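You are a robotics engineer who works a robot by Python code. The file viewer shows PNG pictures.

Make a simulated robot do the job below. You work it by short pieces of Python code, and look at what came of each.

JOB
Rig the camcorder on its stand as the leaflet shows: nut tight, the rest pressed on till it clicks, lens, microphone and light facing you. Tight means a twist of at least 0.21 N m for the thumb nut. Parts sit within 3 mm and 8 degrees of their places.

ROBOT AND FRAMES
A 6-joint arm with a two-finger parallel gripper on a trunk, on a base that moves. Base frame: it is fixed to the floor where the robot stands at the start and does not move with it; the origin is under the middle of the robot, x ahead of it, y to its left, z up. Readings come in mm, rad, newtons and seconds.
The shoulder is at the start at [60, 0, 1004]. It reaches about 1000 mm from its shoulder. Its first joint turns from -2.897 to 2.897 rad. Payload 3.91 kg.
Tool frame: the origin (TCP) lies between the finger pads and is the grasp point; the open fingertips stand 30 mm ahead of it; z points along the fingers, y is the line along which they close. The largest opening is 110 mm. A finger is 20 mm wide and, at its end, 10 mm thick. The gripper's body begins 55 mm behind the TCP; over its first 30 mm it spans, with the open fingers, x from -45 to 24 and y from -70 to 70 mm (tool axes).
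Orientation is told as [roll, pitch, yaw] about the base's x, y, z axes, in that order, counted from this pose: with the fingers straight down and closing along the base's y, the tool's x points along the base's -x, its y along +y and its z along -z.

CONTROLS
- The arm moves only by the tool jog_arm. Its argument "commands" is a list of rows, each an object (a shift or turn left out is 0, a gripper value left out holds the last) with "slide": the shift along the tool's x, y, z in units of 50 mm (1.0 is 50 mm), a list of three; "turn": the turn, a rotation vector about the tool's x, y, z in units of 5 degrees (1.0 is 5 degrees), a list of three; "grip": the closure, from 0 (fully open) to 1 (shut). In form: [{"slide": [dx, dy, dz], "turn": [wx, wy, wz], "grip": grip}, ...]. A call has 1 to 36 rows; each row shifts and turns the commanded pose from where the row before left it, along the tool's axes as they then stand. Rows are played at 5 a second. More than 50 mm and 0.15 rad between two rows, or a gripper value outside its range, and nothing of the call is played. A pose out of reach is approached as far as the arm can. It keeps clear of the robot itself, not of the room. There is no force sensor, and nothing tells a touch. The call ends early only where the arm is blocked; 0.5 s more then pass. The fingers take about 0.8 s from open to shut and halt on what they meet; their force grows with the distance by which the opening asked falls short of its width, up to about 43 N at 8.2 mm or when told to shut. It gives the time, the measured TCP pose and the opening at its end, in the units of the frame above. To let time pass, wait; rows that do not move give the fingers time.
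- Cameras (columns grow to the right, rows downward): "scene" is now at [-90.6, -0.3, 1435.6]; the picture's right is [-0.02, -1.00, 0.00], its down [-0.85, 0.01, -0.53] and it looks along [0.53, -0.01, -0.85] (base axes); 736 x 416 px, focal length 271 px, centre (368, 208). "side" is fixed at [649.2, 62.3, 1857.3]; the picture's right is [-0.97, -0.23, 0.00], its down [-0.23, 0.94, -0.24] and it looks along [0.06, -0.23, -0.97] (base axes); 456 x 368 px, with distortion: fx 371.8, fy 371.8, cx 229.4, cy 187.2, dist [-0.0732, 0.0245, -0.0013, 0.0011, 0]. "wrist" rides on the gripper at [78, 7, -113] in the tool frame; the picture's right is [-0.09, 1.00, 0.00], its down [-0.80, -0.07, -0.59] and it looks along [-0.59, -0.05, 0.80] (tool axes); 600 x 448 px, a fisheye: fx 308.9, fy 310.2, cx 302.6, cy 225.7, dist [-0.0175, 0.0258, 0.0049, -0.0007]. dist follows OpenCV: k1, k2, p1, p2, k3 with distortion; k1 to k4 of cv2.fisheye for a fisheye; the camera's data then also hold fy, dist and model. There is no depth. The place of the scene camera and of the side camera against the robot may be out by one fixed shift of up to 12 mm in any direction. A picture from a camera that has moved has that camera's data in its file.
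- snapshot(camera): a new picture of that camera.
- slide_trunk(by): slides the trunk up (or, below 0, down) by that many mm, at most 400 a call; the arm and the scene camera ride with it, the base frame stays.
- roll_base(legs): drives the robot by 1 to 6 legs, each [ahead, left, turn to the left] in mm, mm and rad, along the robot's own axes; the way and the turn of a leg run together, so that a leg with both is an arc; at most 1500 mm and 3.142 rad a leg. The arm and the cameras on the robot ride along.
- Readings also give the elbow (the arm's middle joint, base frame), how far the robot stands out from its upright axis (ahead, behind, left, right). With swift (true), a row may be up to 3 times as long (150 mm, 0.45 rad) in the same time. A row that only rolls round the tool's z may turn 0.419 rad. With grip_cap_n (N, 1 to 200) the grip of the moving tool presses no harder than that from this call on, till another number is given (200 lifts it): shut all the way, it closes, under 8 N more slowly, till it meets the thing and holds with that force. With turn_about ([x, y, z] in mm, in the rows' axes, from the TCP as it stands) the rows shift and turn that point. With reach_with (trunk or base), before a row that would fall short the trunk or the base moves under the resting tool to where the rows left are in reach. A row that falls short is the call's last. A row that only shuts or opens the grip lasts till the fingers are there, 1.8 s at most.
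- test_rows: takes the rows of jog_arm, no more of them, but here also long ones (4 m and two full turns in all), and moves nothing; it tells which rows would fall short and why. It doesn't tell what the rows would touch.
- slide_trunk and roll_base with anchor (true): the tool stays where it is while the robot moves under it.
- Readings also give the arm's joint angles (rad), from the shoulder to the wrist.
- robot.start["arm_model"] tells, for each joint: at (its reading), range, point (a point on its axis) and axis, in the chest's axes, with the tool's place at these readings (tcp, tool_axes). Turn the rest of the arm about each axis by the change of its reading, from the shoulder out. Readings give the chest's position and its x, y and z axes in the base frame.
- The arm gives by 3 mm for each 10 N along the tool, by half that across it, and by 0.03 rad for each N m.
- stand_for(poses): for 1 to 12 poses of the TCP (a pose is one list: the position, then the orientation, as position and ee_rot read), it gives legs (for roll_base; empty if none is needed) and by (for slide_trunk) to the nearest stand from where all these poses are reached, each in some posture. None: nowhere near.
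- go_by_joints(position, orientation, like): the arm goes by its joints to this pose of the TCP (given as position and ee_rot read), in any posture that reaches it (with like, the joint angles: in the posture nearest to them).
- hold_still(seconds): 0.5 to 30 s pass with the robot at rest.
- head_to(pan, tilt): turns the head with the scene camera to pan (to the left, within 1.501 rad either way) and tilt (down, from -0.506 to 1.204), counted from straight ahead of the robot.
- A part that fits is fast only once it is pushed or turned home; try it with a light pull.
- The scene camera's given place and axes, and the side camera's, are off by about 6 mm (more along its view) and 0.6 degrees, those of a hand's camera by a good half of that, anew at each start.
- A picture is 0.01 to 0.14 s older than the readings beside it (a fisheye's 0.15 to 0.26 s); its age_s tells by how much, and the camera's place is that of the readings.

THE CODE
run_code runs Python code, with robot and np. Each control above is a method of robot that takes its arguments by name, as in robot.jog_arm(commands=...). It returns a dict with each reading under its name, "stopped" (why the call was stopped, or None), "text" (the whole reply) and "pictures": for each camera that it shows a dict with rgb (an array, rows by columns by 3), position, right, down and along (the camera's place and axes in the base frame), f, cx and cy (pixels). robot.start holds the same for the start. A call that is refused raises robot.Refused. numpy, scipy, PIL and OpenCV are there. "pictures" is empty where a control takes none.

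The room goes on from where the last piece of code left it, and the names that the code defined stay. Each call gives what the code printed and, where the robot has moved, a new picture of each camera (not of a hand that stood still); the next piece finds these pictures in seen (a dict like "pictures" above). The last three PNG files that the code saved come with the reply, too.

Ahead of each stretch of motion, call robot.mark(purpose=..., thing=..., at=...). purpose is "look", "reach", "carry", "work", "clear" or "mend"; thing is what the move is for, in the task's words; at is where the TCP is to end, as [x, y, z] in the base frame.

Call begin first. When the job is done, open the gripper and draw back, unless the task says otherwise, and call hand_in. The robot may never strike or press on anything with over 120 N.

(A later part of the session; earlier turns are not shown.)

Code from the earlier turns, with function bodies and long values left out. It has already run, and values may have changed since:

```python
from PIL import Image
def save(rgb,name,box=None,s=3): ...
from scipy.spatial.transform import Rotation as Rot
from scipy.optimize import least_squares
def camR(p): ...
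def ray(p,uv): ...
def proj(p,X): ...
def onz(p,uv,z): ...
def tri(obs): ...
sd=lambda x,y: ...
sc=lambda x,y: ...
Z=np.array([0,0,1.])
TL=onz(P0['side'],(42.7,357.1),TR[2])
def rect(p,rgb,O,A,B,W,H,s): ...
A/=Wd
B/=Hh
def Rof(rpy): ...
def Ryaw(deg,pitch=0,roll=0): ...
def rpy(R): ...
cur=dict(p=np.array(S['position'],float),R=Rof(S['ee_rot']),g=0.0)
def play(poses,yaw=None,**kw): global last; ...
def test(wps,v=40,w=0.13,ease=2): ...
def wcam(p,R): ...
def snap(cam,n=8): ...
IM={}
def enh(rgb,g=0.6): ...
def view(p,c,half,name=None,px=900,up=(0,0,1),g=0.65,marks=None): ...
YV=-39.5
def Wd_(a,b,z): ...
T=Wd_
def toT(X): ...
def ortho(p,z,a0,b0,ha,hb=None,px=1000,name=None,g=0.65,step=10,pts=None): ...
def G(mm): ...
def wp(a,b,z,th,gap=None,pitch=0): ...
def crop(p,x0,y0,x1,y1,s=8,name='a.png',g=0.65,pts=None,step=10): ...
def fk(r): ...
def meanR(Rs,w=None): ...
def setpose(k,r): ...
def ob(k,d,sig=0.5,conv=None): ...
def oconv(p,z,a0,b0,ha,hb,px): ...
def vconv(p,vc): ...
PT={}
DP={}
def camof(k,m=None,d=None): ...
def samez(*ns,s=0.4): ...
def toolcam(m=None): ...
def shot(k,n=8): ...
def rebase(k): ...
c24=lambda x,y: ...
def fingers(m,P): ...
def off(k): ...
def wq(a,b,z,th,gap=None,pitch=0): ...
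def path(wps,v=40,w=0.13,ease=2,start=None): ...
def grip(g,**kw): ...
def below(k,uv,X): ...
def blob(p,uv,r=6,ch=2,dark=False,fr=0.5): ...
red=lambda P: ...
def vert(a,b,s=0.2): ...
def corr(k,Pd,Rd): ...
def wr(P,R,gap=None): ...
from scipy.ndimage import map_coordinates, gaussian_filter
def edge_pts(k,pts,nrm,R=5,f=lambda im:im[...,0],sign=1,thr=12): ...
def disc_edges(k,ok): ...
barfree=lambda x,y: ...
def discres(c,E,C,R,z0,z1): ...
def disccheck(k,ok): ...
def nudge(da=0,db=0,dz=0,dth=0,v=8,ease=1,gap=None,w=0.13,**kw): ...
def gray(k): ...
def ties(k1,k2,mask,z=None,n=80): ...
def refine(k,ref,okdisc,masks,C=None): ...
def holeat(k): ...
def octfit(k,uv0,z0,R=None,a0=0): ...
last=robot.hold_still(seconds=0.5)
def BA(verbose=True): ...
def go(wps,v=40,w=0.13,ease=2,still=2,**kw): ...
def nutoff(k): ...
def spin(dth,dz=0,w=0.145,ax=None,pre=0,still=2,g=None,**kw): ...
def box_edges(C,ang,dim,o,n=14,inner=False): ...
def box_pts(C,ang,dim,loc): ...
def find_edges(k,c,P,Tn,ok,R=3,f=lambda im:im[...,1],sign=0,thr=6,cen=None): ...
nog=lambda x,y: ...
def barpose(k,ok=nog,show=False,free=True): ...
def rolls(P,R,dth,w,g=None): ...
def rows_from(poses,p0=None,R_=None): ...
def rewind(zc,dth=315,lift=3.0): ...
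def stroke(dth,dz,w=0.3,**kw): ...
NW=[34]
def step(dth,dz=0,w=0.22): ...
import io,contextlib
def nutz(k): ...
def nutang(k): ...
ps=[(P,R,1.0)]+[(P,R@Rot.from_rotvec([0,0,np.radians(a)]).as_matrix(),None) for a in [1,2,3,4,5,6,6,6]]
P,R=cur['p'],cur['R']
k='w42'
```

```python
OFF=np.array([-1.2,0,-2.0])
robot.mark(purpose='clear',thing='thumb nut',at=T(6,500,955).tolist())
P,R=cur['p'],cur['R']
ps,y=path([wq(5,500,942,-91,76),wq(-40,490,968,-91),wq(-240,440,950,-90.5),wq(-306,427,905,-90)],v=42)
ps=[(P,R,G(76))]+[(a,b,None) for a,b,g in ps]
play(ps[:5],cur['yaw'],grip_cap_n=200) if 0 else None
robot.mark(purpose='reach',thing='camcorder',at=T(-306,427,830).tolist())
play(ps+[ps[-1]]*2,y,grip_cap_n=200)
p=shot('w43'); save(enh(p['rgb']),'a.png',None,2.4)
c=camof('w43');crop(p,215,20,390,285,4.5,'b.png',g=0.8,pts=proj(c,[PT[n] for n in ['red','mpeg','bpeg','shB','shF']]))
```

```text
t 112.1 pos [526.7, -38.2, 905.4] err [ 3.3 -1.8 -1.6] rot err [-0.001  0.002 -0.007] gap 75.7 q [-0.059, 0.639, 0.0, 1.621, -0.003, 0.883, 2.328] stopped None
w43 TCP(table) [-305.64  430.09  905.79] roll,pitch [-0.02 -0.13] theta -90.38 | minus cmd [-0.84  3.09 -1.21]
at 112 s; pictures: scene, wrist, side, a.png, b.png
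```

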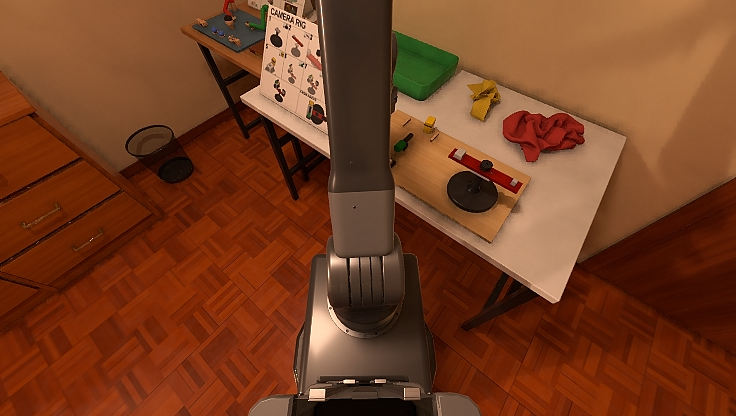

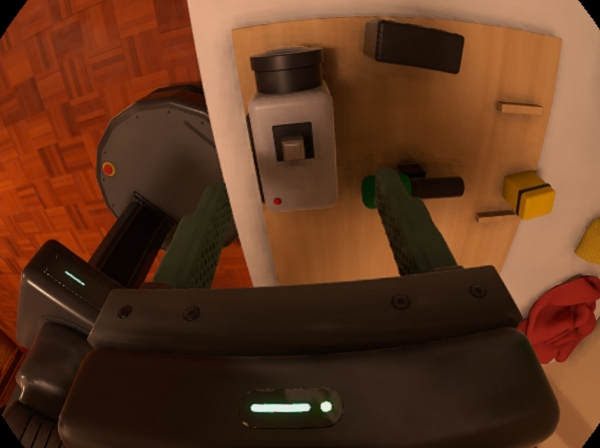

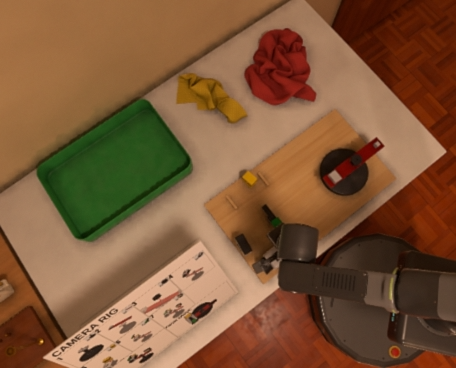

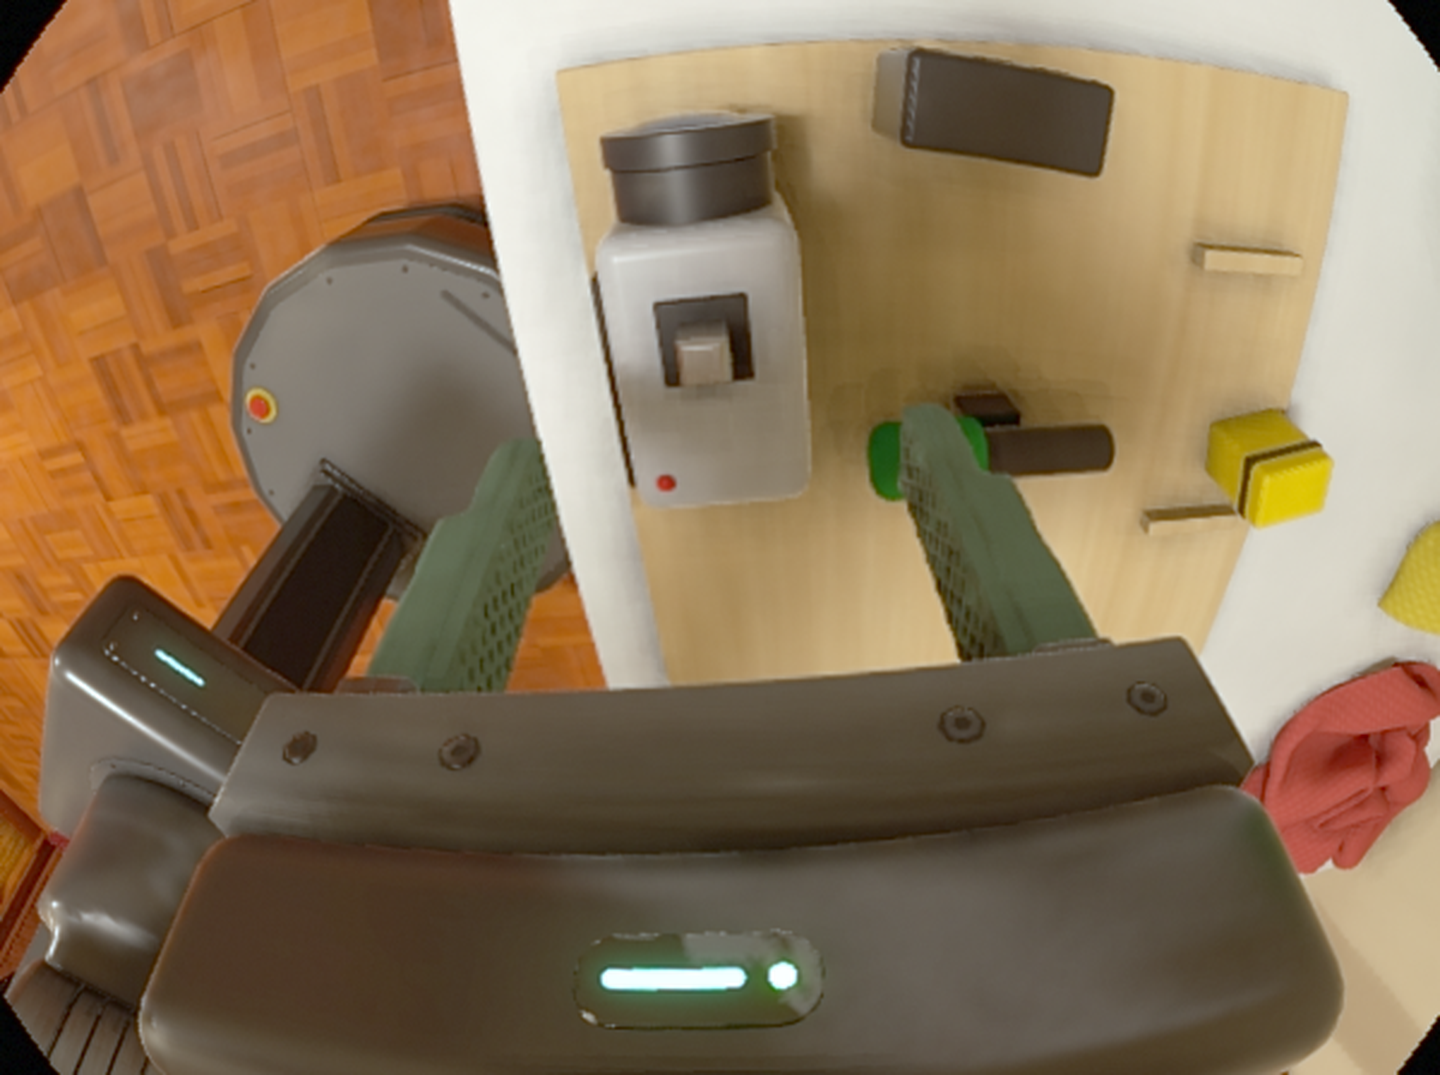

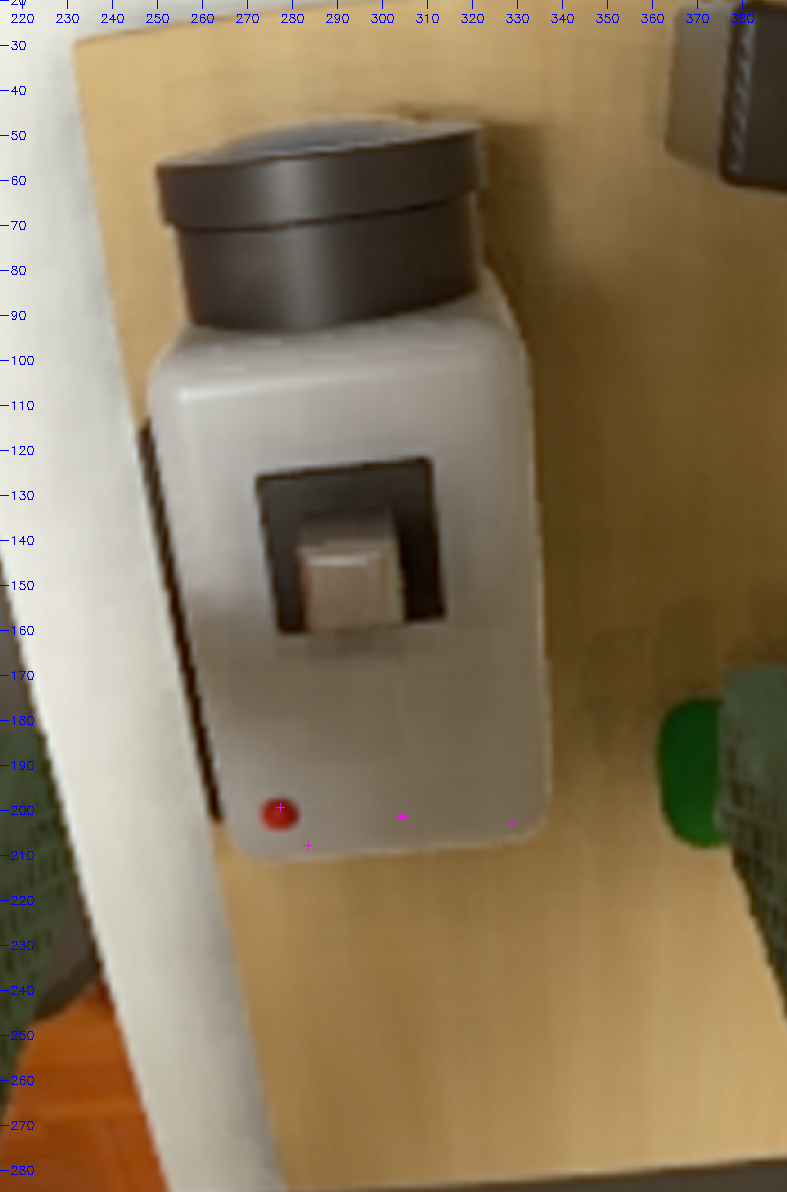

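```python
from scipy.spatial import ConvexHull
def frame(ang): ex=T(np.cos(np.radians(ang)),np.sin(np.radians(ang)),0);return np.array([ex,np.cross(Z,ex),Z])
_u=np.random.RandomState(0).randn(1500,3);_u/=np.linalg.norm(_u,axis=1)[:,None]
def rb_contour(c,C,E,dim,r,step=3.0):
    h=np.array(dim)/2-r;P=C+(np.sign(_u)*h+_u*r)@E
    o=c['position'];d=C-o;D=np.linalg.norm(d);d/=D;e1=np.cross(d,[.3,.5,.1]);e1/=np.linalg.norm(e1);e2=np.cross(d,e1)
    Q=P-o;Q=np.c_[Q@e1,Q@e2]/(Q@d)[:,None];H=Q[ConvexHull(Q).vertices];H=np.r_[H,H[:1]]
    s=np.r_[0,np.cumsum(np.linalg.norm(np.diff(H,axis=0),axis=1))];t=np.arange(0,s[-1],step/c['f'])
    f=lambda t:np.c_[np.interp(t%s[-1],s,H[:,0]),np.interp(t%s[-1],s,H[:,1])]
    W=lambda q:o+D*(d+q[:,:1]*e1+q[:,1:]*e2);Tn=W(f(t+1/c['f']))-W(f(t-1/c['f']))
    return W(f(t)),Tn/np.linalg.norm(Tn,axis=1)[:,None]
def rb_dist(c,dirs,C,E,dim,r):
    """signed distance of rays to a rounded box"""
    h=np.array(dim)/2-r;o=E@(c['position']-C);d=dirs@E.T;t0=-(d@o);lo=t0-90;hi=t0+90
    def sd(t):
        q=np.abs(o+d*t[:,None])-h;return np.linalg.norm(np.maximum(q,0),axis=1)+np.minimum(q.max(1),0)
    for i in range(45):
        m1=lo+(hi-lo)*.382;m2=lo+(hi-lo)*.618;m=sd(m1)<sd(m2);hi=np.where(m,m2,hi);lo=np.where(m,lo,m1)
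    return sd((lo+hi)/2)-r
ob('w43',dict(red=(277.2,200.9),mpeg=(293.2,151.6),bFL=(231.7,29.3)),0.45);ob('w43',dict(bBL=(561,38.5)),0.8);ob('w43',dict(estop=blob(IM['w43'],(108,169),6,red)),0.8)
BA(['red','mpeg','bpeg','shB','shF','bFL'])
CB=dict(C=T(-307,426,807),ang=0.5,dim=[84,48,60],r=6)
def overlay(k,M,box,s,extra=None):
    c=camof(k);P,_=rb_contour(c,M['C'],frame(M['ang']),M['dim'],M['r'],4);q=proj(c,P)
    return crop(IM[k],*box,s,None,g=.75,pts=q if extra is None else np.r_[q,extra])
def tile(ims,name):
    H=max(i.shape[0] for i in ims);Image.fromarray(np.hstack([np.pad(i,((0,H-i.shape[0]),(0,4),(0,0))) for i in ims])).save(name)
tile([overlay('w43',CB,(235,40,350,220),5),overlay('w0',CB,(95,115,195,215),8)],'a.png')
tile([overlay('w20',CB,(60,215,160,295),8),overlay('w1',CB,(0,40,70,115),8)],'b.png')
tile([overlay('w25',CB,(0,55,70,150),8),overlay('w2',CB,(10,0,130,65),7)],'c.png')
```

```text
cost 39.2 n 143 mount [1.12  0.169 0.932] [-0.298  0.046  0.01 ] sd [0.319 0.233 0.352] [0.059 0.095 0.081]
w8 [-0.9 -0.1  0. ] [-0.    0.01  0.07] []
    bFL [-392.1  386.2  774.3] sd [0.5 0.6 0.9]
   bpeg [-248.3  427.4  800.1] sd [0.6 0.8 1.1]
   mpeg [-317.2  426.6  853. ] sd [0.4 0.6 0.9]
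    red [-275.4  410.7  837.7] sd [0.4 0.5 0.6]
    shB [-237.2  448.   787.6] sd [0.6 0.9 1.3]
    shF [-235.9  407.6  787.9] sd [0.7 1.  1.3]
at 112 s; pictures: a.png, b.png, c.png
```

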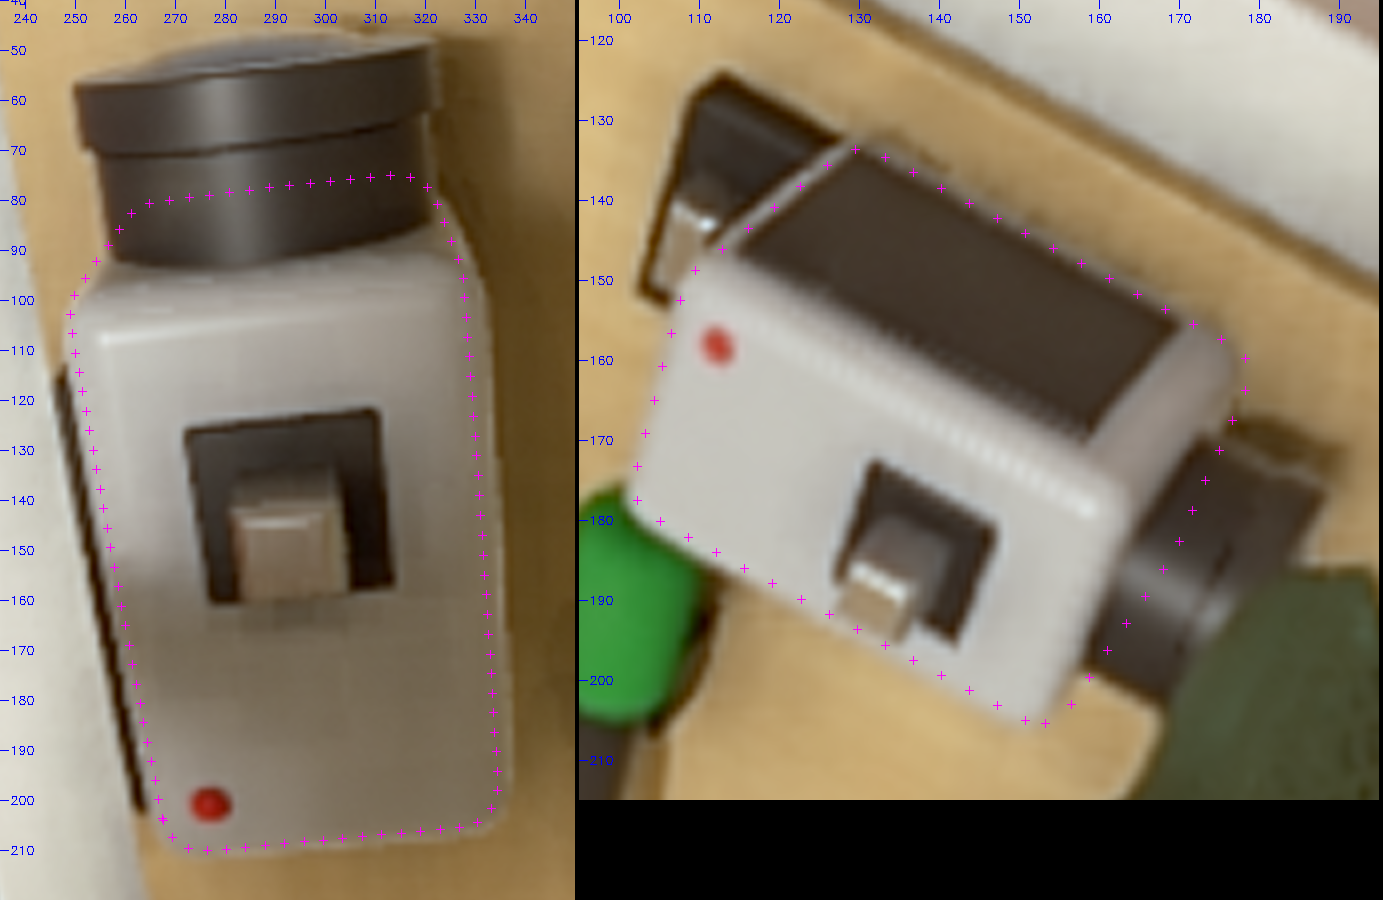

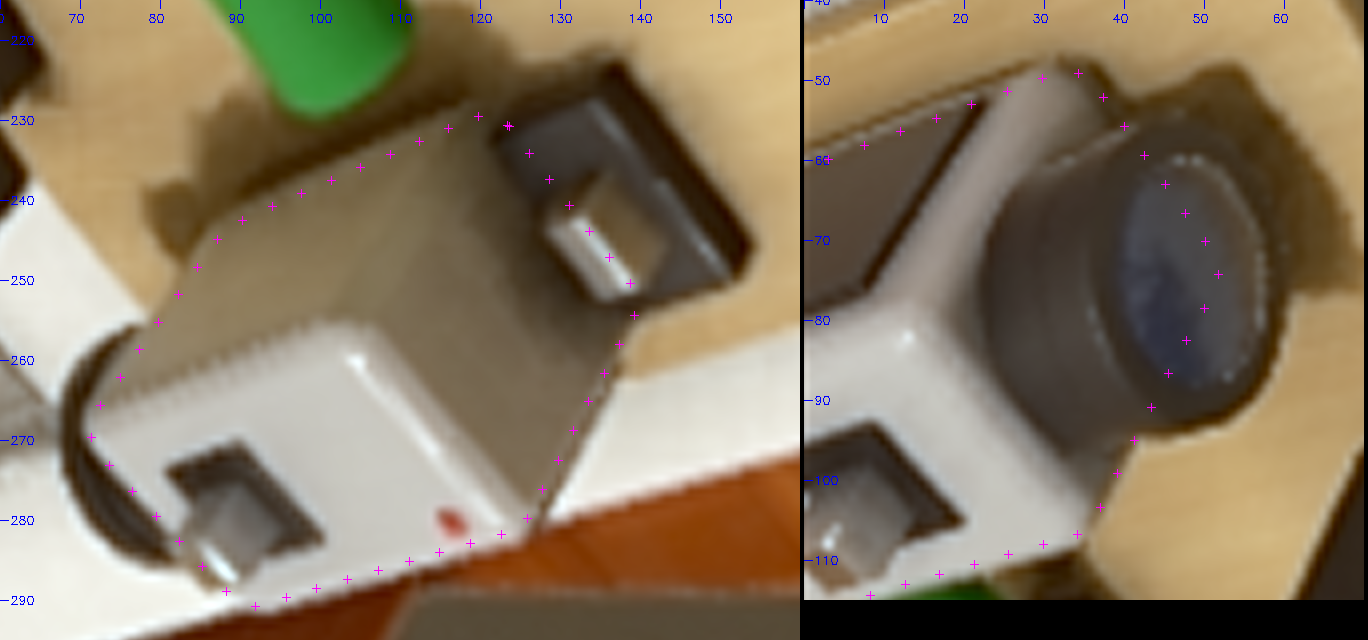

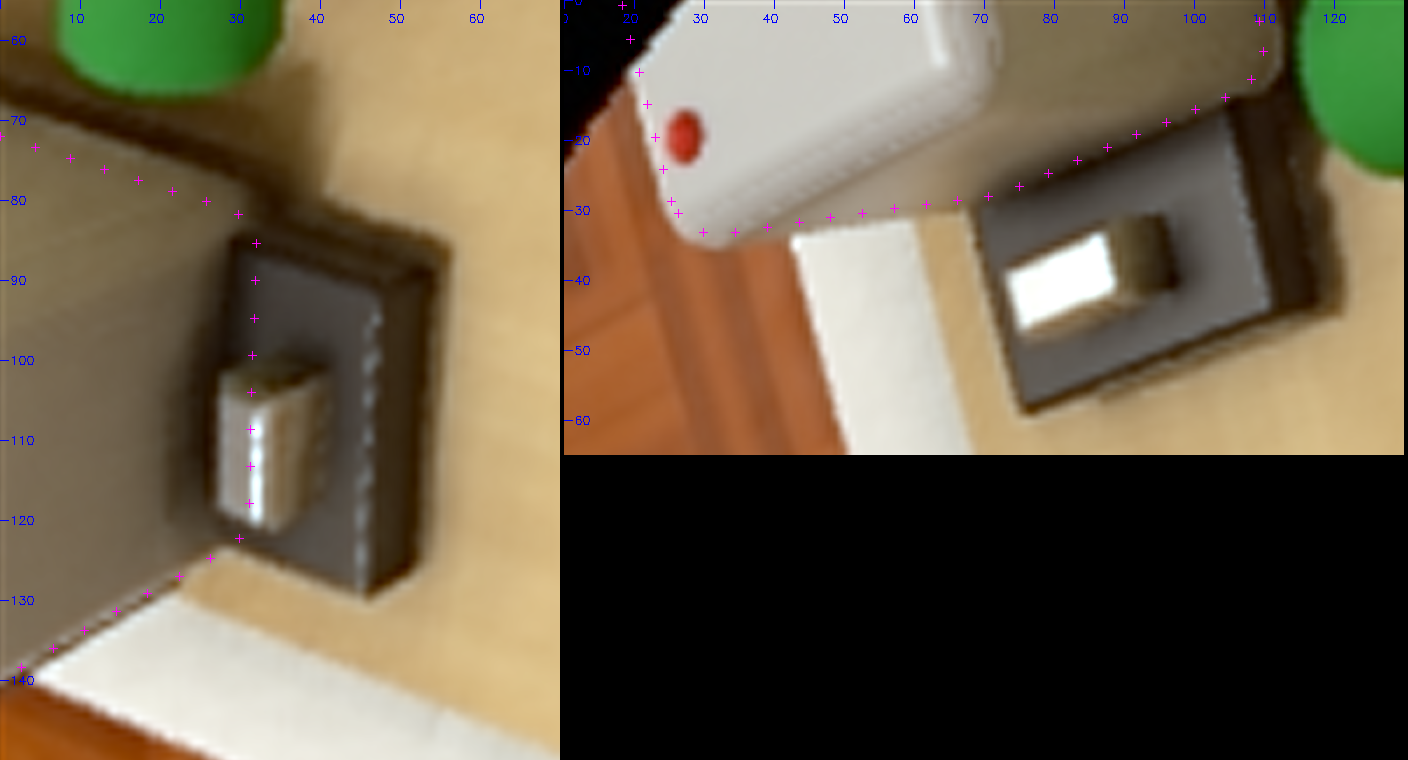

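```python
def col_edges(k,c,P,Tn,ok,R=3,thr=3):
    rgb=np.sqrt(np.clip(IM[k]['rgb'],0,255))*12
    g=[gaussian_filter(rgb[...,i].astype(float),0.5) for i in range(3)]
    q=proj(c,P).reshape(-1,2);t=proj(c,P+Tn*.3).reshape(-1,2)-q;t/=np.linalg.norm(t,axis=1)[:,None];n=np.c_[-t[:,1],t[:,0]]
    s=np.arange(-R,R+.01,.1);out=[]
    for i in range(len(q)):
        if not(3<q[i,0]<596 and 3<q[i,1]<440 and ok(*q[i])): continue
        d=0
        for gg in g:
            v=np.mean([map_coordinates(gg,[q[i,1]+s*n[i,1]+u*t[i,1],q[i,0]+s*n[i,0]+u*t[i,0]],order=3,prefilter=False) for u in(-1,0,1)],0);d=d+np.gradient(v,.1)**2
        d=np.sqrt(d/3)*np.exp(-(s/(1.5*R))**2);j=d.argmax()
        if d[j]>thr and 2<j<len(s)-3: out.append(q[i]+s[j]*n[i])
    return np.array(out).reshape(-1,2)
def fit_rb(M,views,prior=None,Rs=(4,2.5,2),cams=None,step=3.0):
    """prior: sigmas of [a,b,z,ang,L,W,H,r] about the start"""
    x0=np.r_[toT(M['C']),M['ang'],M['dim'],M['r']];x=x0.copy();sg=np.array(prior if prior is not None else [9,9,9,9,9,9,9,2],float)
    cams=cams or {k:camof(k) for k in views}
    for R in Rs:
        Ed={}
        for k,ok in views.items():
            P,Tn=rb_contour(cams[k],T(*x[:3]),frame(x[3]),x[4:7],x[7],step);Ed[k]=col_edges(k,cams[k],P,Tn,ok,R)
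        Dr={k:ray(cams[k],e).reshape(-1,3) for k,e in Ed.items() if len(e)}
        def rs(x): return np.r_[np.concatenate([rb_dist(cams[k],d,T(*x[:3]),frame(x[3]),x[4:7],x[7])*cams[k]['f']/np.linalg.norm(cams[k]['position']-T(*x[:3]))/.4 for k,d in Dr.items()]),(x-x0)/sg]
        s=least_squares(rs,x,loss='cauchy',x_scale=1,diff_step=None);x=s.x
    sd_=np.sqrt(np.diag(np.linalg.pinv(s.jac.T@s.jac)))
    print('centre',x[:3].round(2),'ang',x[3].round(2),'dim',x[4:7].round(2),'r',x[7].round(2),'top',(x[2]+x[6]/2).round(2),'bottom',(x[2]-x[6]/2).round(2),'| sd',sd_.round(2),'n',{k:len(e) for k,e in Ed.items()},'mad px',(np.median(np.abs(s.fun))*.4).round(2))
    return dict(C=T(*x[:3]),ang=x[3],dim=x[4:7],r=x[7]),Ed
VW={'w43':lambda x,y:not(255<x<322 and y<95),
    'w0':lambda x,y:not(125<x<138 and y>185) and not(x>158 and y>169) and not(128<x<172 and y<160),
    'w20':lambda x,y:not(80<x<94 and y>280) and not(x>119 and y<281),
    'w1':lambda x,y:(28<x<40 and y<55) or y>95,
    'w2':lambda x,y:y>9 and x<70 or x>106}
CB,Ed=fit_rb(dict(C=T(-306.5,427,807),ang=0.5,dim=[85,50,62],r=6),VW)
tile([overlay('w43',CB,(235,40,350,220),5),overlay('w0',CB,(95,115,195,215),8)],'a.png')
tile([overlay('w20',CB,(60,215,160,295),8),overlay('w1',CB,(0,40,70,115),8)],'b.png')
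for k in ['w21','w23','w25','w29','w33','w35','w39','w36']:
    with contextlib.redirect_stdout(io.StringIO()): DP[k]=barpose(k)
BP=dict(C=T(-69.5,500,890),ang=0.35,dim=[24,34,12],r=0.5)
tile([overlay('w36',BP,(145,185,220,260),6),overlay('w35',BP,(125,90,205,180),6),overlay('w39',BP,(405,105,480,195),6)],'c.png')
```

```text
centre [-305.73  426.4   806.26] ang 0.22 dim [84.89 52.48 64.74] r 8.42 top 838.63 bottom 773.9 | sd [0.14 0.04 0.21 0.1  0.41 0.13 0.73 0.44] n {'w43': 106, 'w0': 39, 'w20': 37, 'w1': 17, 'w2': 25} mad px 0.18
at 112 s; pictures: a.png, b.png, c.png
```

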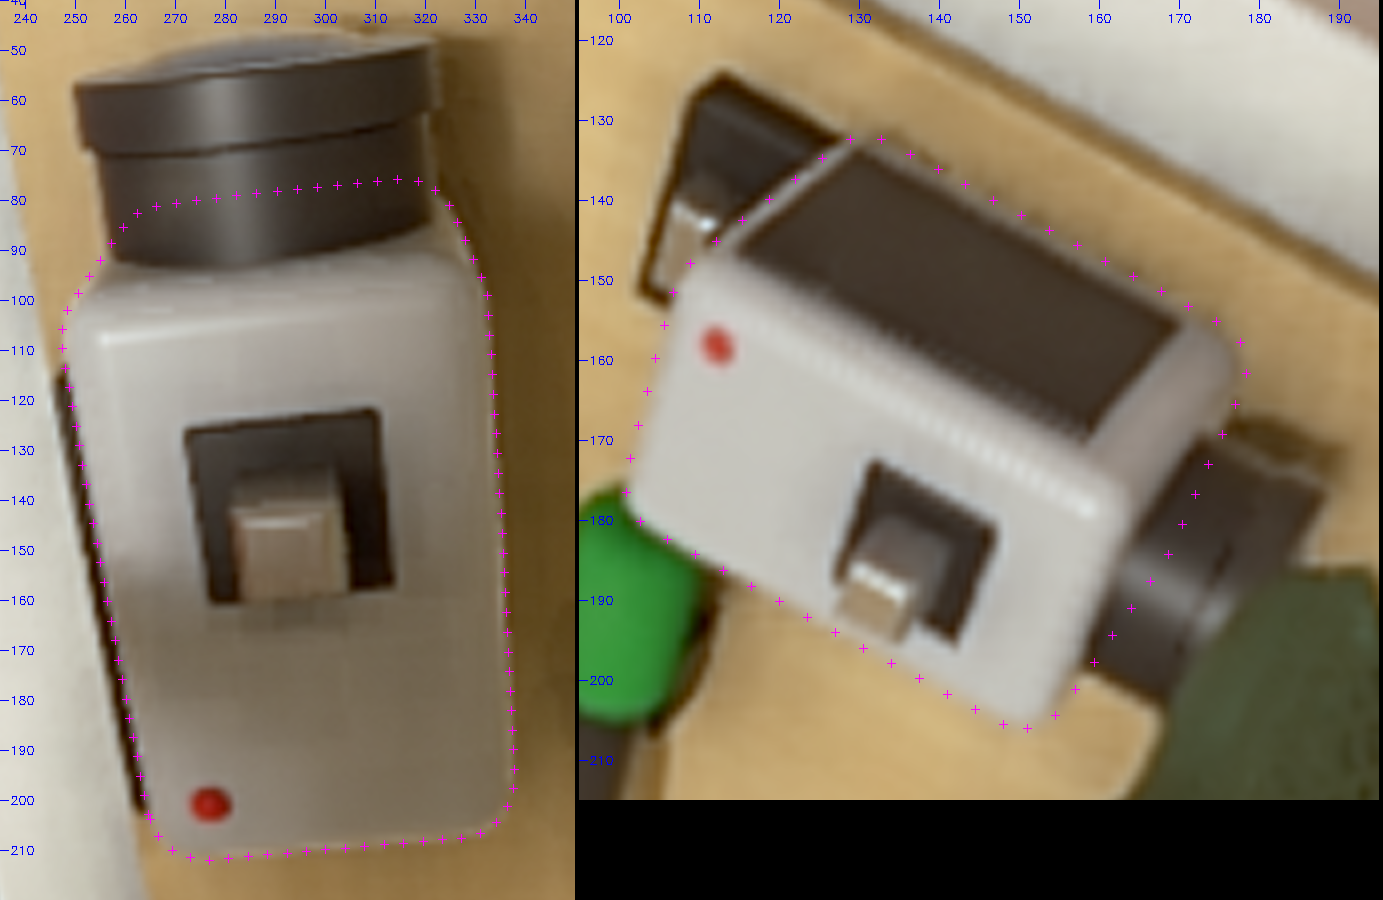

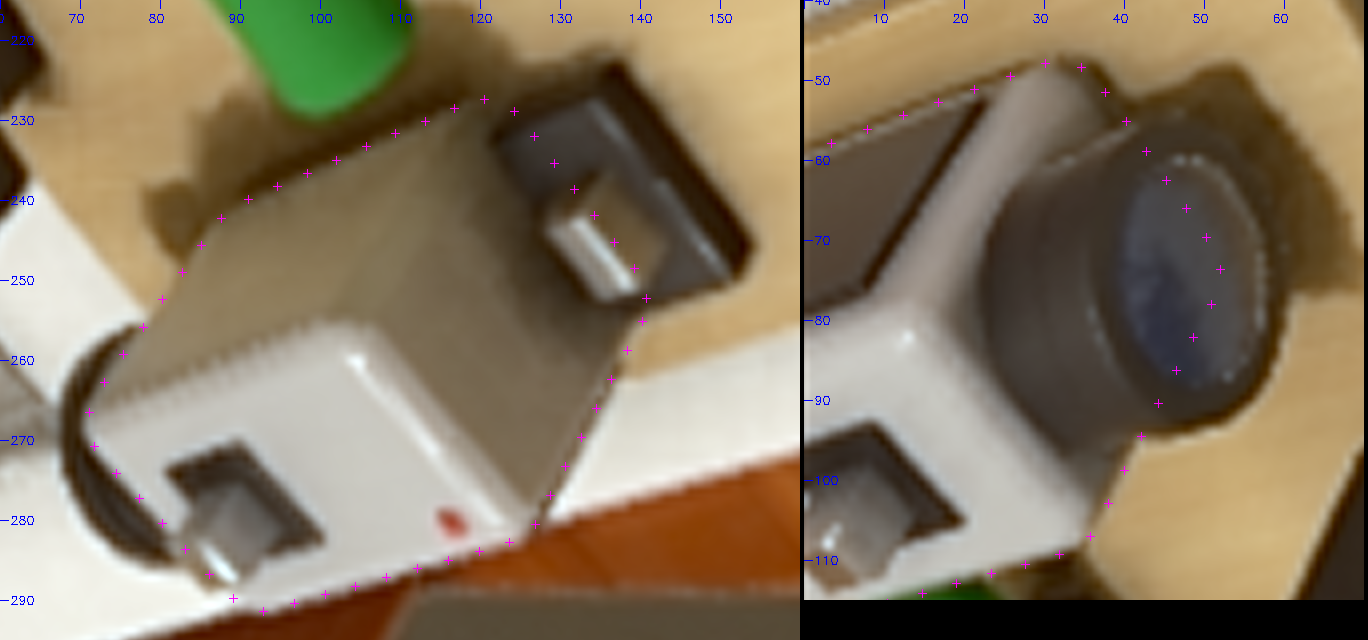

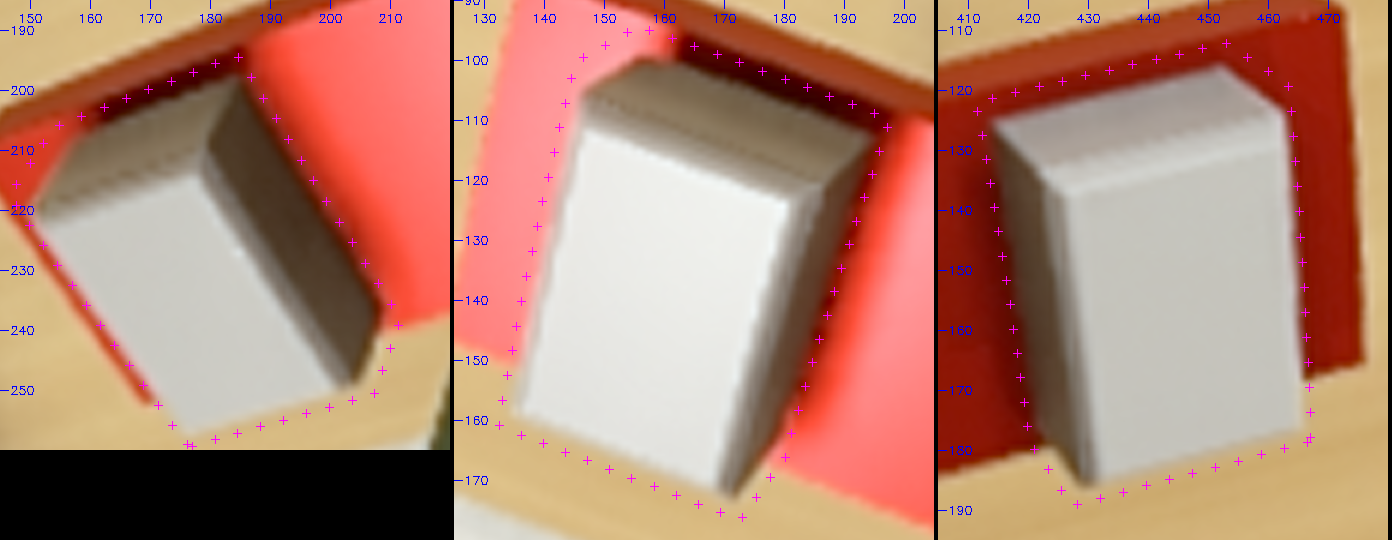

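```python
allok=lambda x,y:True
BP,_=fit_rb(dict(C=T(-69,500,890),ang=0.35,dim=[21.5,30,12],r=0.8),{k:allok for k in ['w21','w23','w36','w25','w35','w29','w33','w39']},prior=[9,9,9,9,9,9,9,.2],Rs=(3,2,1.5))
SP,_=fit_rb(dict(C=T(86.7,501,890),ang=0.35,dim=[12,12,12],r=0.8),{k:allok for k in ['w21','w23','w36','w25','w35','w29','w33','w39']},prior=[9,9,9,9,9,9,9,.2],Rs=(3,2,1.5),step=2)
tile([overlay('w36',BP,(145,185,220,260),6),overlay('w35',BP,(125,90,205,180),6),overlay('w39',BP,(405,105,480,195),6)],'c.png')
# leaflet top view, from the start picture (closer to square) and the reading picture
c1=camof('w1');c0=camof('w0')
i1=enh(rect(c1,c1['rgb'],TL+A*262+B*205,A,B,115,80,9),.8).astype(np.uint8)
i0=enh(rect(c0,c0['rgb'],TL+A*262+B*205,A,B,115,80,9),.8).astype(np.uint8)
Image.fromarray(i1).save('a.png');Image.fromarray(i0).save('b.png')
```

```text
centre [-70.21 500.04 888.8 ] ang 0.17 dim [26.68 33.52 13.71] r -0.54 top 895.66 bottom 881.95 | sd [0.2  0.03 0.27 0.14 0.38 0.17 0.49 0.  ] n {'w21': 43, 'w23': 43, 'w36': 40, 'w25': 32, 'w35': 34, 'w29': 24, 'w33': 23, 'w39': 27} mad px 0.11
code65:26: RuntimeWarning: invalid value encountered in sqrt
  sd_=np.sqrt(np.diag(np.linalg.pinv(s.jac.T@s.jac)))
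centre [ 86.79 500.93 891.43] ang 0.43 dim [13.18 12.77 14.61] r -0.81 top 898.74 bottom 884.13 | sd [0.09 0.04 0.1  0.26 0.17 0.1  0.2   nan] n {'w21': 28, 'w23': 11, 'w36': 1, 'w25': 51, 'w35': 49, 'w29': 33, 'w33': 35, 'w39': 38} mad px 0.1
at 112 s; pictures: c.png, a.png, b.png
```

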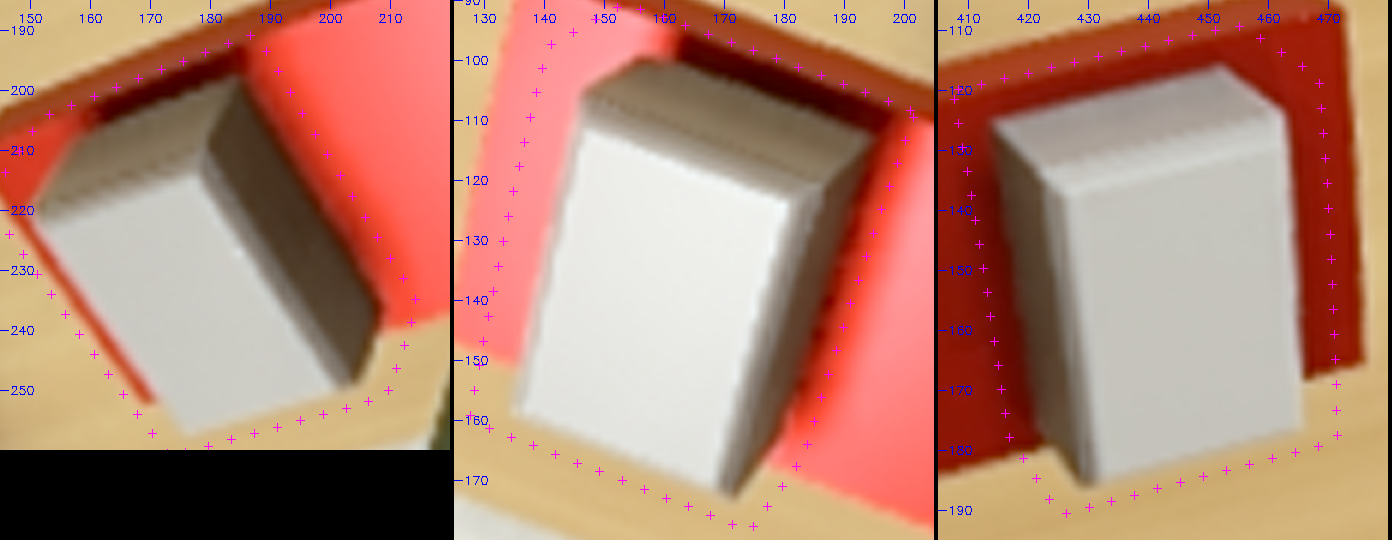

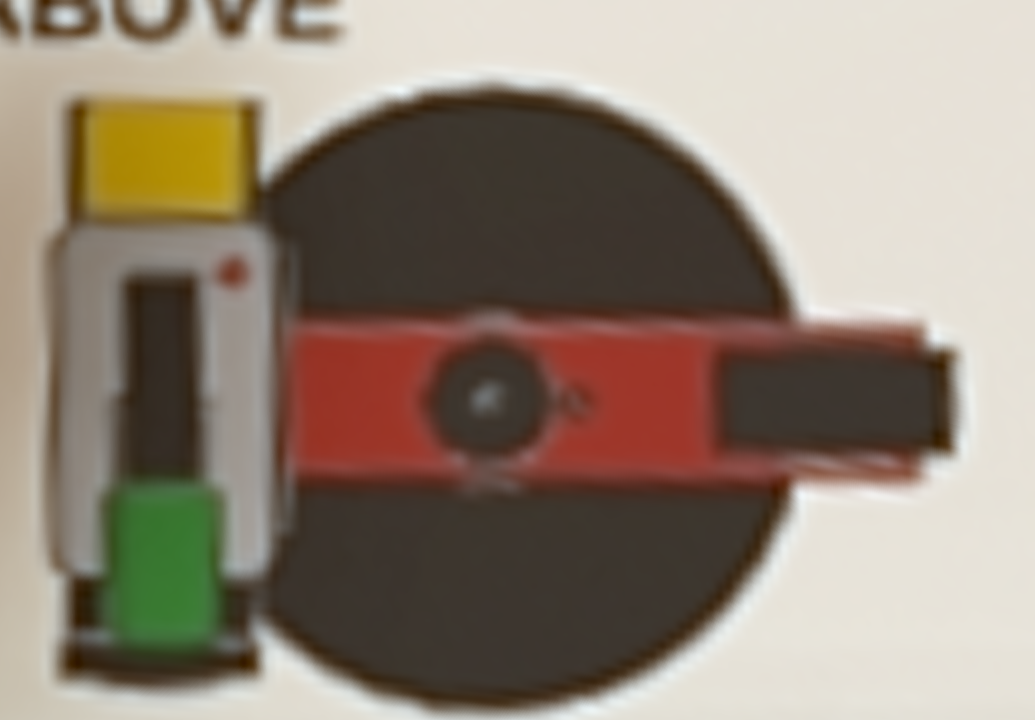

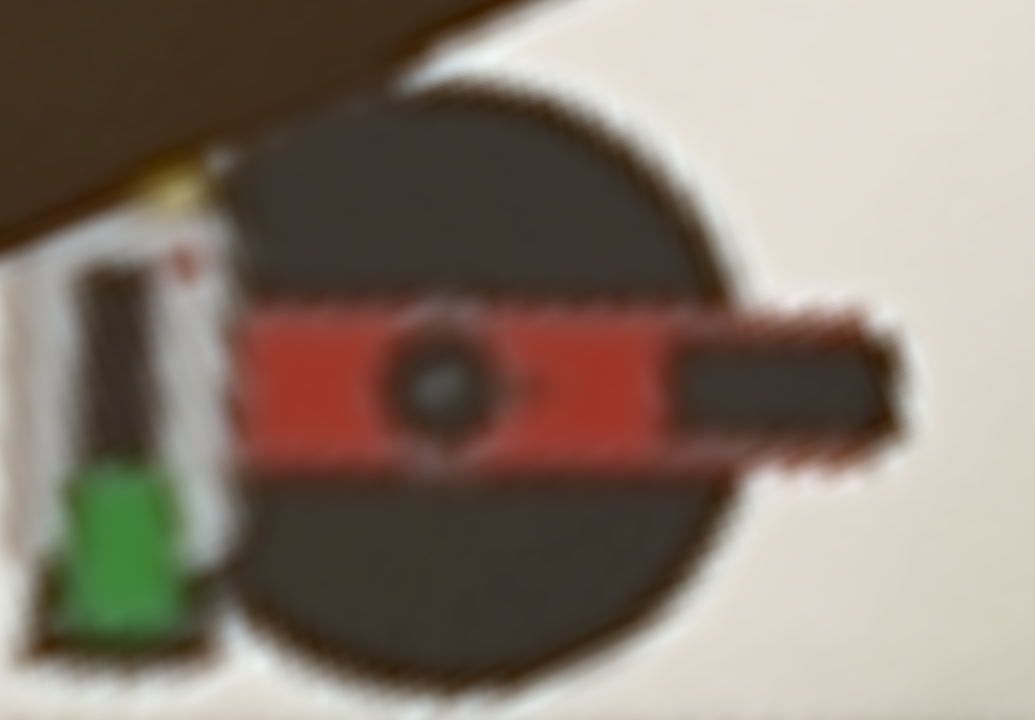

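```python
def fit_rb(M,views,prior=None,Rs=(4,2.5,2),cams=None,step=3.0):
    x0=np.r_[toT(M['C']),M['ang'],M['dim'],M['r']].astype(float);x=x0.copy();sg=np.array(prior if prior is not None else [9,9,9,9,9,9,9,2],float)
    cams=cams or {k:camof(k) for k in views}
    for R in Rs:
        Ed={}
        for k,ok in views.items():
            P,Tn=rb_contour(cams[k],T(*x[:3]),frame(x[3]),x[4:7],x[7],step);Ed[k]=col_edges(k,cams[k],P,Tn,ok,R)
        Dr={k:ray(cams[k],e).reshape(-1,3) for k,e in Ed.items() if len(e)}
        def raw(x): return np.concatenate([rb_dist(cams[k],d,T(*x[:3]),frame(x[3]),x[4:7],x[7])*cams[k]['f']/np.linalg.norm(cams[k]['position']-T(*x[:3]))/.4 for k,d in Dr.items()])
        for it in range(6):
            r=raw(x);wt=1/np.sqrt(1+(r/(1+3/(1+it)))**2)
            J=np.array([(raw(x+np.eye(8)[i]*.05)-r)/.05 for i in range(8)]).T
            Jw=np.r_[J*wt[:,None],np.diag(1/sg)];x=x-np.linalg.lstsq(Jw,np.r_[r*wt,(x-x0)/sg],rcond=None)[0]
    sd_=np.sqrt(np.diag(np.linalg.pinv(Jw.T@Jw)))
    print('centre',x[:3].round(2),'ang',x[3].round(2),'dim',x[4:7].round(2),'r',x[7].round(2),'top',(x[2]+x[6]/2).round(2),'bottom',(x[2]-x[6]/2).round(2),'| sd',sd_.round(2),'n',{k:len(e) for k,e in Ed.items()},'mad px',(np.median(np.abs(r))*.4).round(2))
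    return dict(C=T(*x[:3]),ang=x[3],dim=x[4:7],r=x[7]),Ed
vs={k:allok for k in ['w21','w23','w36','w25','w35','w29','w33','w39']}
BP,_=fit_rb(dict(C=T(-68.3,500.1,890),ang=0.35,dim=[20,30,12],r=0.8),vs,prior=[9,9,9,9,9,9,9,.01],Rs=(2,1.5))
SP,_=fit_rb(dict(C=T(86.7,501,890),ang=0.35,dim=[12,12,12],r=0.8),vs,prior=[9,9,9,9,9,9,9,.01],Rs=(2,1.5),step=2)
tile([overlay('w36',BP,(145,185,220,260),6),overlay('w35',BP,(125,90,205,180),6),overlay('w39',BP,(405,105,480,195),6)],'c.png')
print(last['text'])
```

```text
centre [-68.79 500.07 890.04] ang 0.39 dim [21.14 30.49 12.32] r 0.8 top 896.2 bottom 883.88 | sd [0.02 0.02 0.04 0.1  0.05 0.06 0.12 0.01] n {'w21': 42, 'w23': 43, 'w36': 44, 'w25': 67, 'w35': 67, 'w29': 45, 'w33': 44, 'w39': 45} mad px 0.11
centre [ 86.69 500.95 891.  ] ang 0.62 dim [12.79 12.78 13.41] r 0.8 top 897.7 bottom 884.29 | sd [0.02 0.02 0.04 0.27 0.05 0.05 0.08 0.01] n {'w21': 50, 'w23': 54, 'w36': 55, 'w25': 47, 'w35': 48, 'w29': 49, 'w33': 49, 'w39': 49} mad px 0.09
time_s: 112.1
position: [526.7, -38.2, 905.4]
ee_rot: [-0.001, -0.002, -2.267]
finger_gap: 75.7
joint angles: [-0.059, 0.639, 0.0, 1.621, -0.003, 0.883, 2.328]
elbow: [276.2, 14.0, 1378.6]
joints allow a turn about the tool's z of: [0.698, -5.236]
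trunk travel left (down, up): [-419.0, 121.0]
robot x, y, heading: [-0.8, -0.9, -0.004]
stands out: [607.0, 280.0, 280.0, 280.0]
chest position: [1.3, 1.0, 1003.9]
chest axes: [[1.0, 0.0, -0.0011], [0.0, 1.0, 0.0], [0.0011, 0.0, 1.0]]
head pan, tilt: [-0.016, 1.011]
at 112 s; pictures: c.png
```

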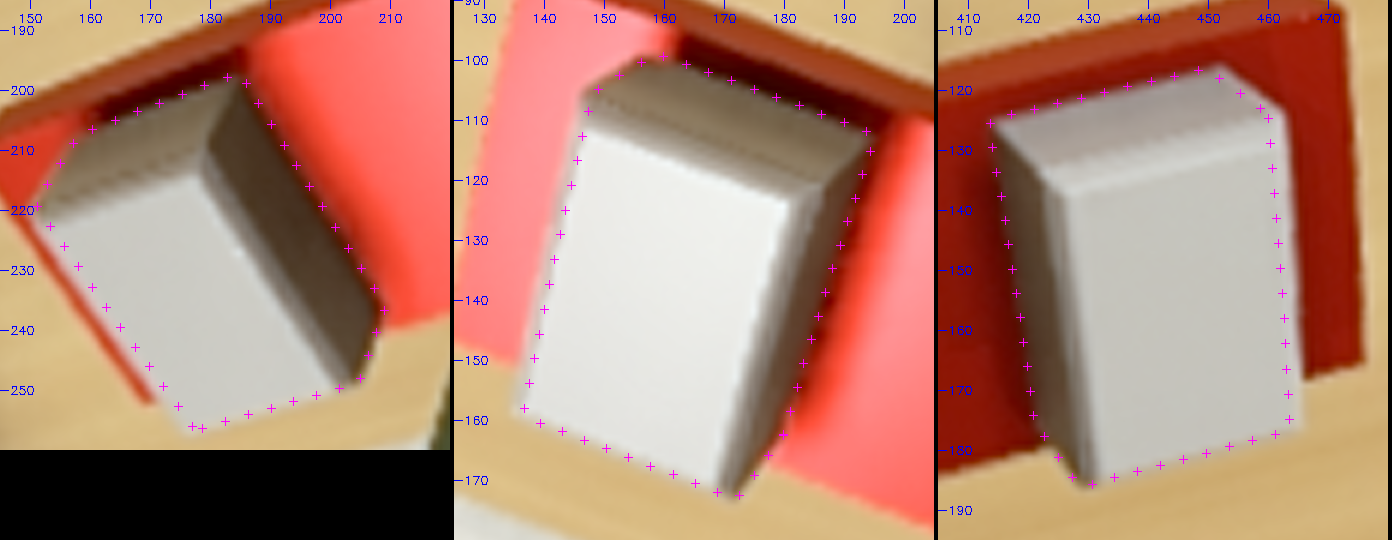

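```python
BP,_=fit_rb(dict(C=T(-69.3,500.1,890),ang=0.35,dim=[22.4,30.5,12.3],r=0.8),vs,prior=[9,9,9,9,9,9,9,.01],Rs=(2,1.5))
Pd=T(-305.6,425.6,828)
ps,y=path([wr(*corr('w43',Pd,Ryaw(YV-89.8)))],v=22,ease=2)
play(ps+[ps[-1]],y)
p=shot('w44');c=camof('w44')
tile([overlay('w44',CB,(215,60,400,290),4.5,proj(c,[PT['red'],PT['mpeg']]))],'a.png')
```

```text
centre [-69.48 500.02 890.1 ] ang 0.27 dim [22.46 30.3  12.84] r 0.8 top 896.53 bottom 883.68 | sd [0.02 0.02 0.03 0.09 0.04 0.05 0.1  0.01] n {'w21': 56, 'w23': 59, 'w36': 60, 'w25': 69, 'w35': 70, 'w29': 68, 'w33': 67, 'w39': 68} mad px 0.14
t 113.8 pos [520.7, -34.2, 827.7] err [ 1.2 -0.2 -1.8] rot err [-0.005  0.009 -0.009] gap 75.7 q [-0.07, 0.784, 0.0, 1.672, -0.003, 0.689, 2.33] stopped None
w44 TCP(table) [-305.63  423.5   827.9 ] roll,pitch [-0.14 -0.27] theta -89.9 | minus cmd [-1.43  0.96 -1.59]
at 114 s; pictures: scene, wrist, side, a.png
```

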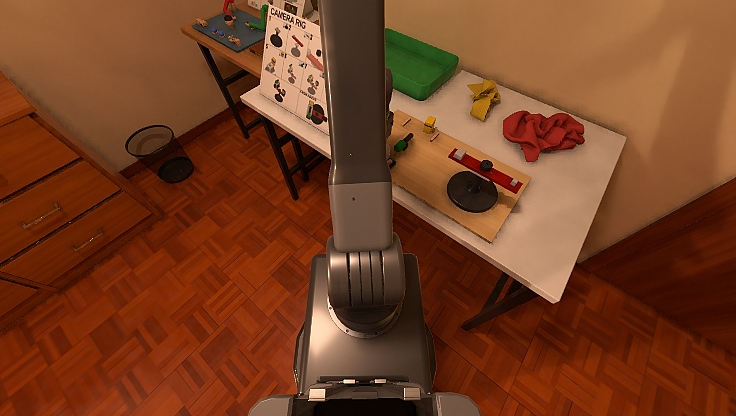

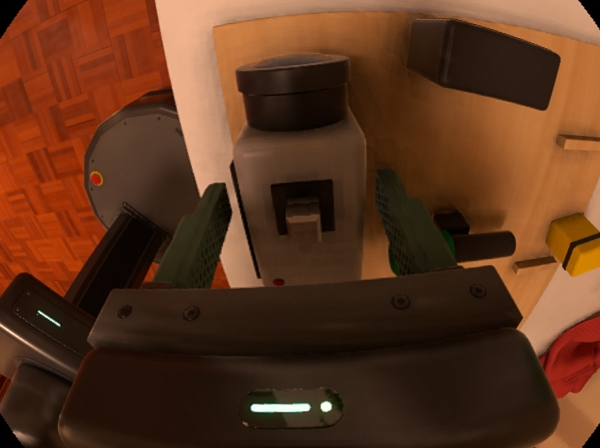

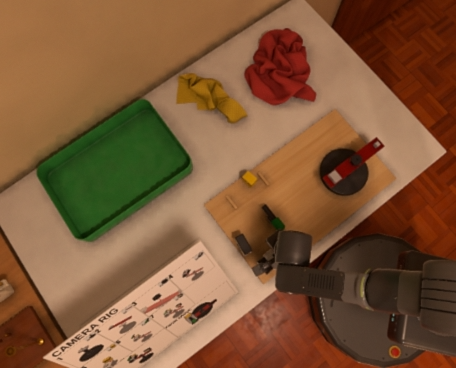

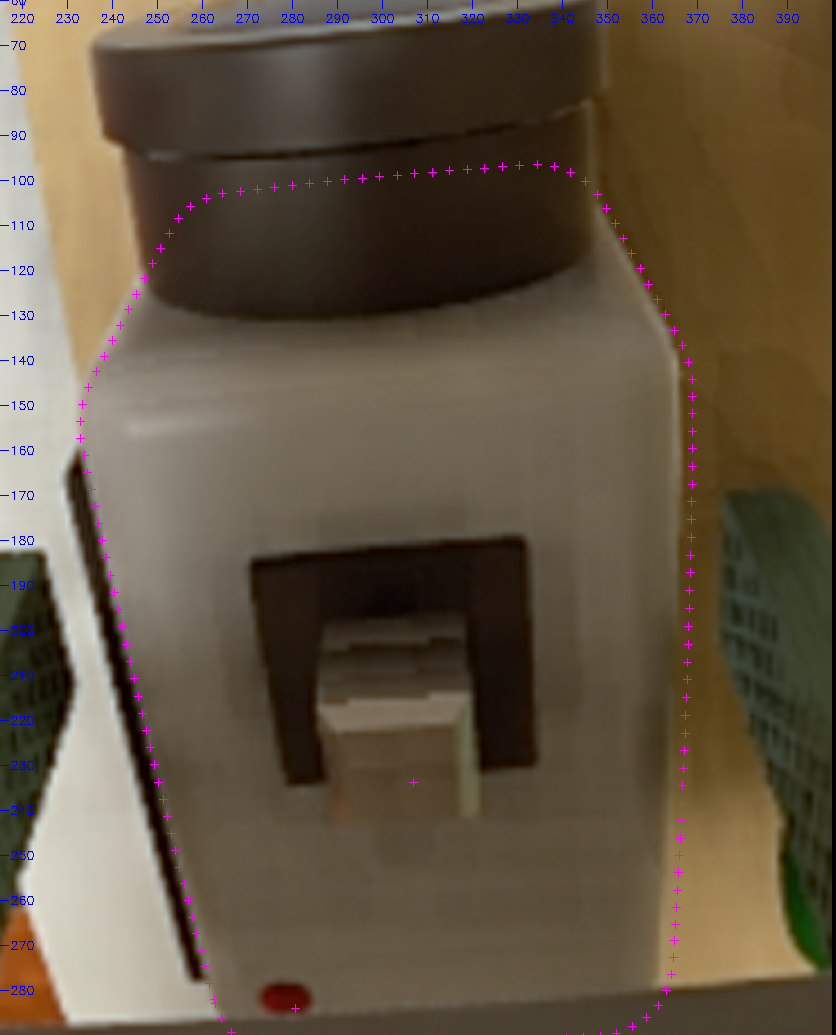

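```python
ob('w44',dict(s1=(270.3,184.2),s2=(331.7,179.3),s3=(334.6,230.2),s4=(278.6,234.7),red=(278.3,281.8),mpeg=(303.1,232)),0.5)
ob('w43',dict(s1=(271.9,126),s2=(310.8,121.6),s3=(314.1,157.6),s4=(276.8,160.9)),0.45)
ob('w44',dict(estop=blob(IM['w44'],(96,178),6,red)),0.8)
q=cur['p']+T(0,1.0,0)
play([(q,cur['R'],None),(q,cur['R'],1.0),(q,cur['R'],None)])
p=shot('w45')
tile([crop(p,225,160,385,290,7,None,g=.6)],'a.png')
tile([crop(IM['w44'],195,10,235,50,8,None),crop(IM['w0'],120,165,155,200,12,None),crop(IM['w20'],75,265,105,295,12,None)],'b.png')
```

```text
t 115.4 pos [522.4, -34.1, 827.1] err [ 2.1  0.6 -2.4] rot err [-0.008  0.002 -0.008] gap 54.8 q [-0.07, 0.784, 0.0, 1.672, -0.007, 0.686, 2.334] stopped None
w45 TCP(table) [-306.15  424.45  827.6 ] roll,pitch [ 0.15 -0.23] theta -89.89 | minus cmd [-1.95  0.91 -1.9 ]
at 115 s; pictures: scene, wrist, side, a.png, b.png
```

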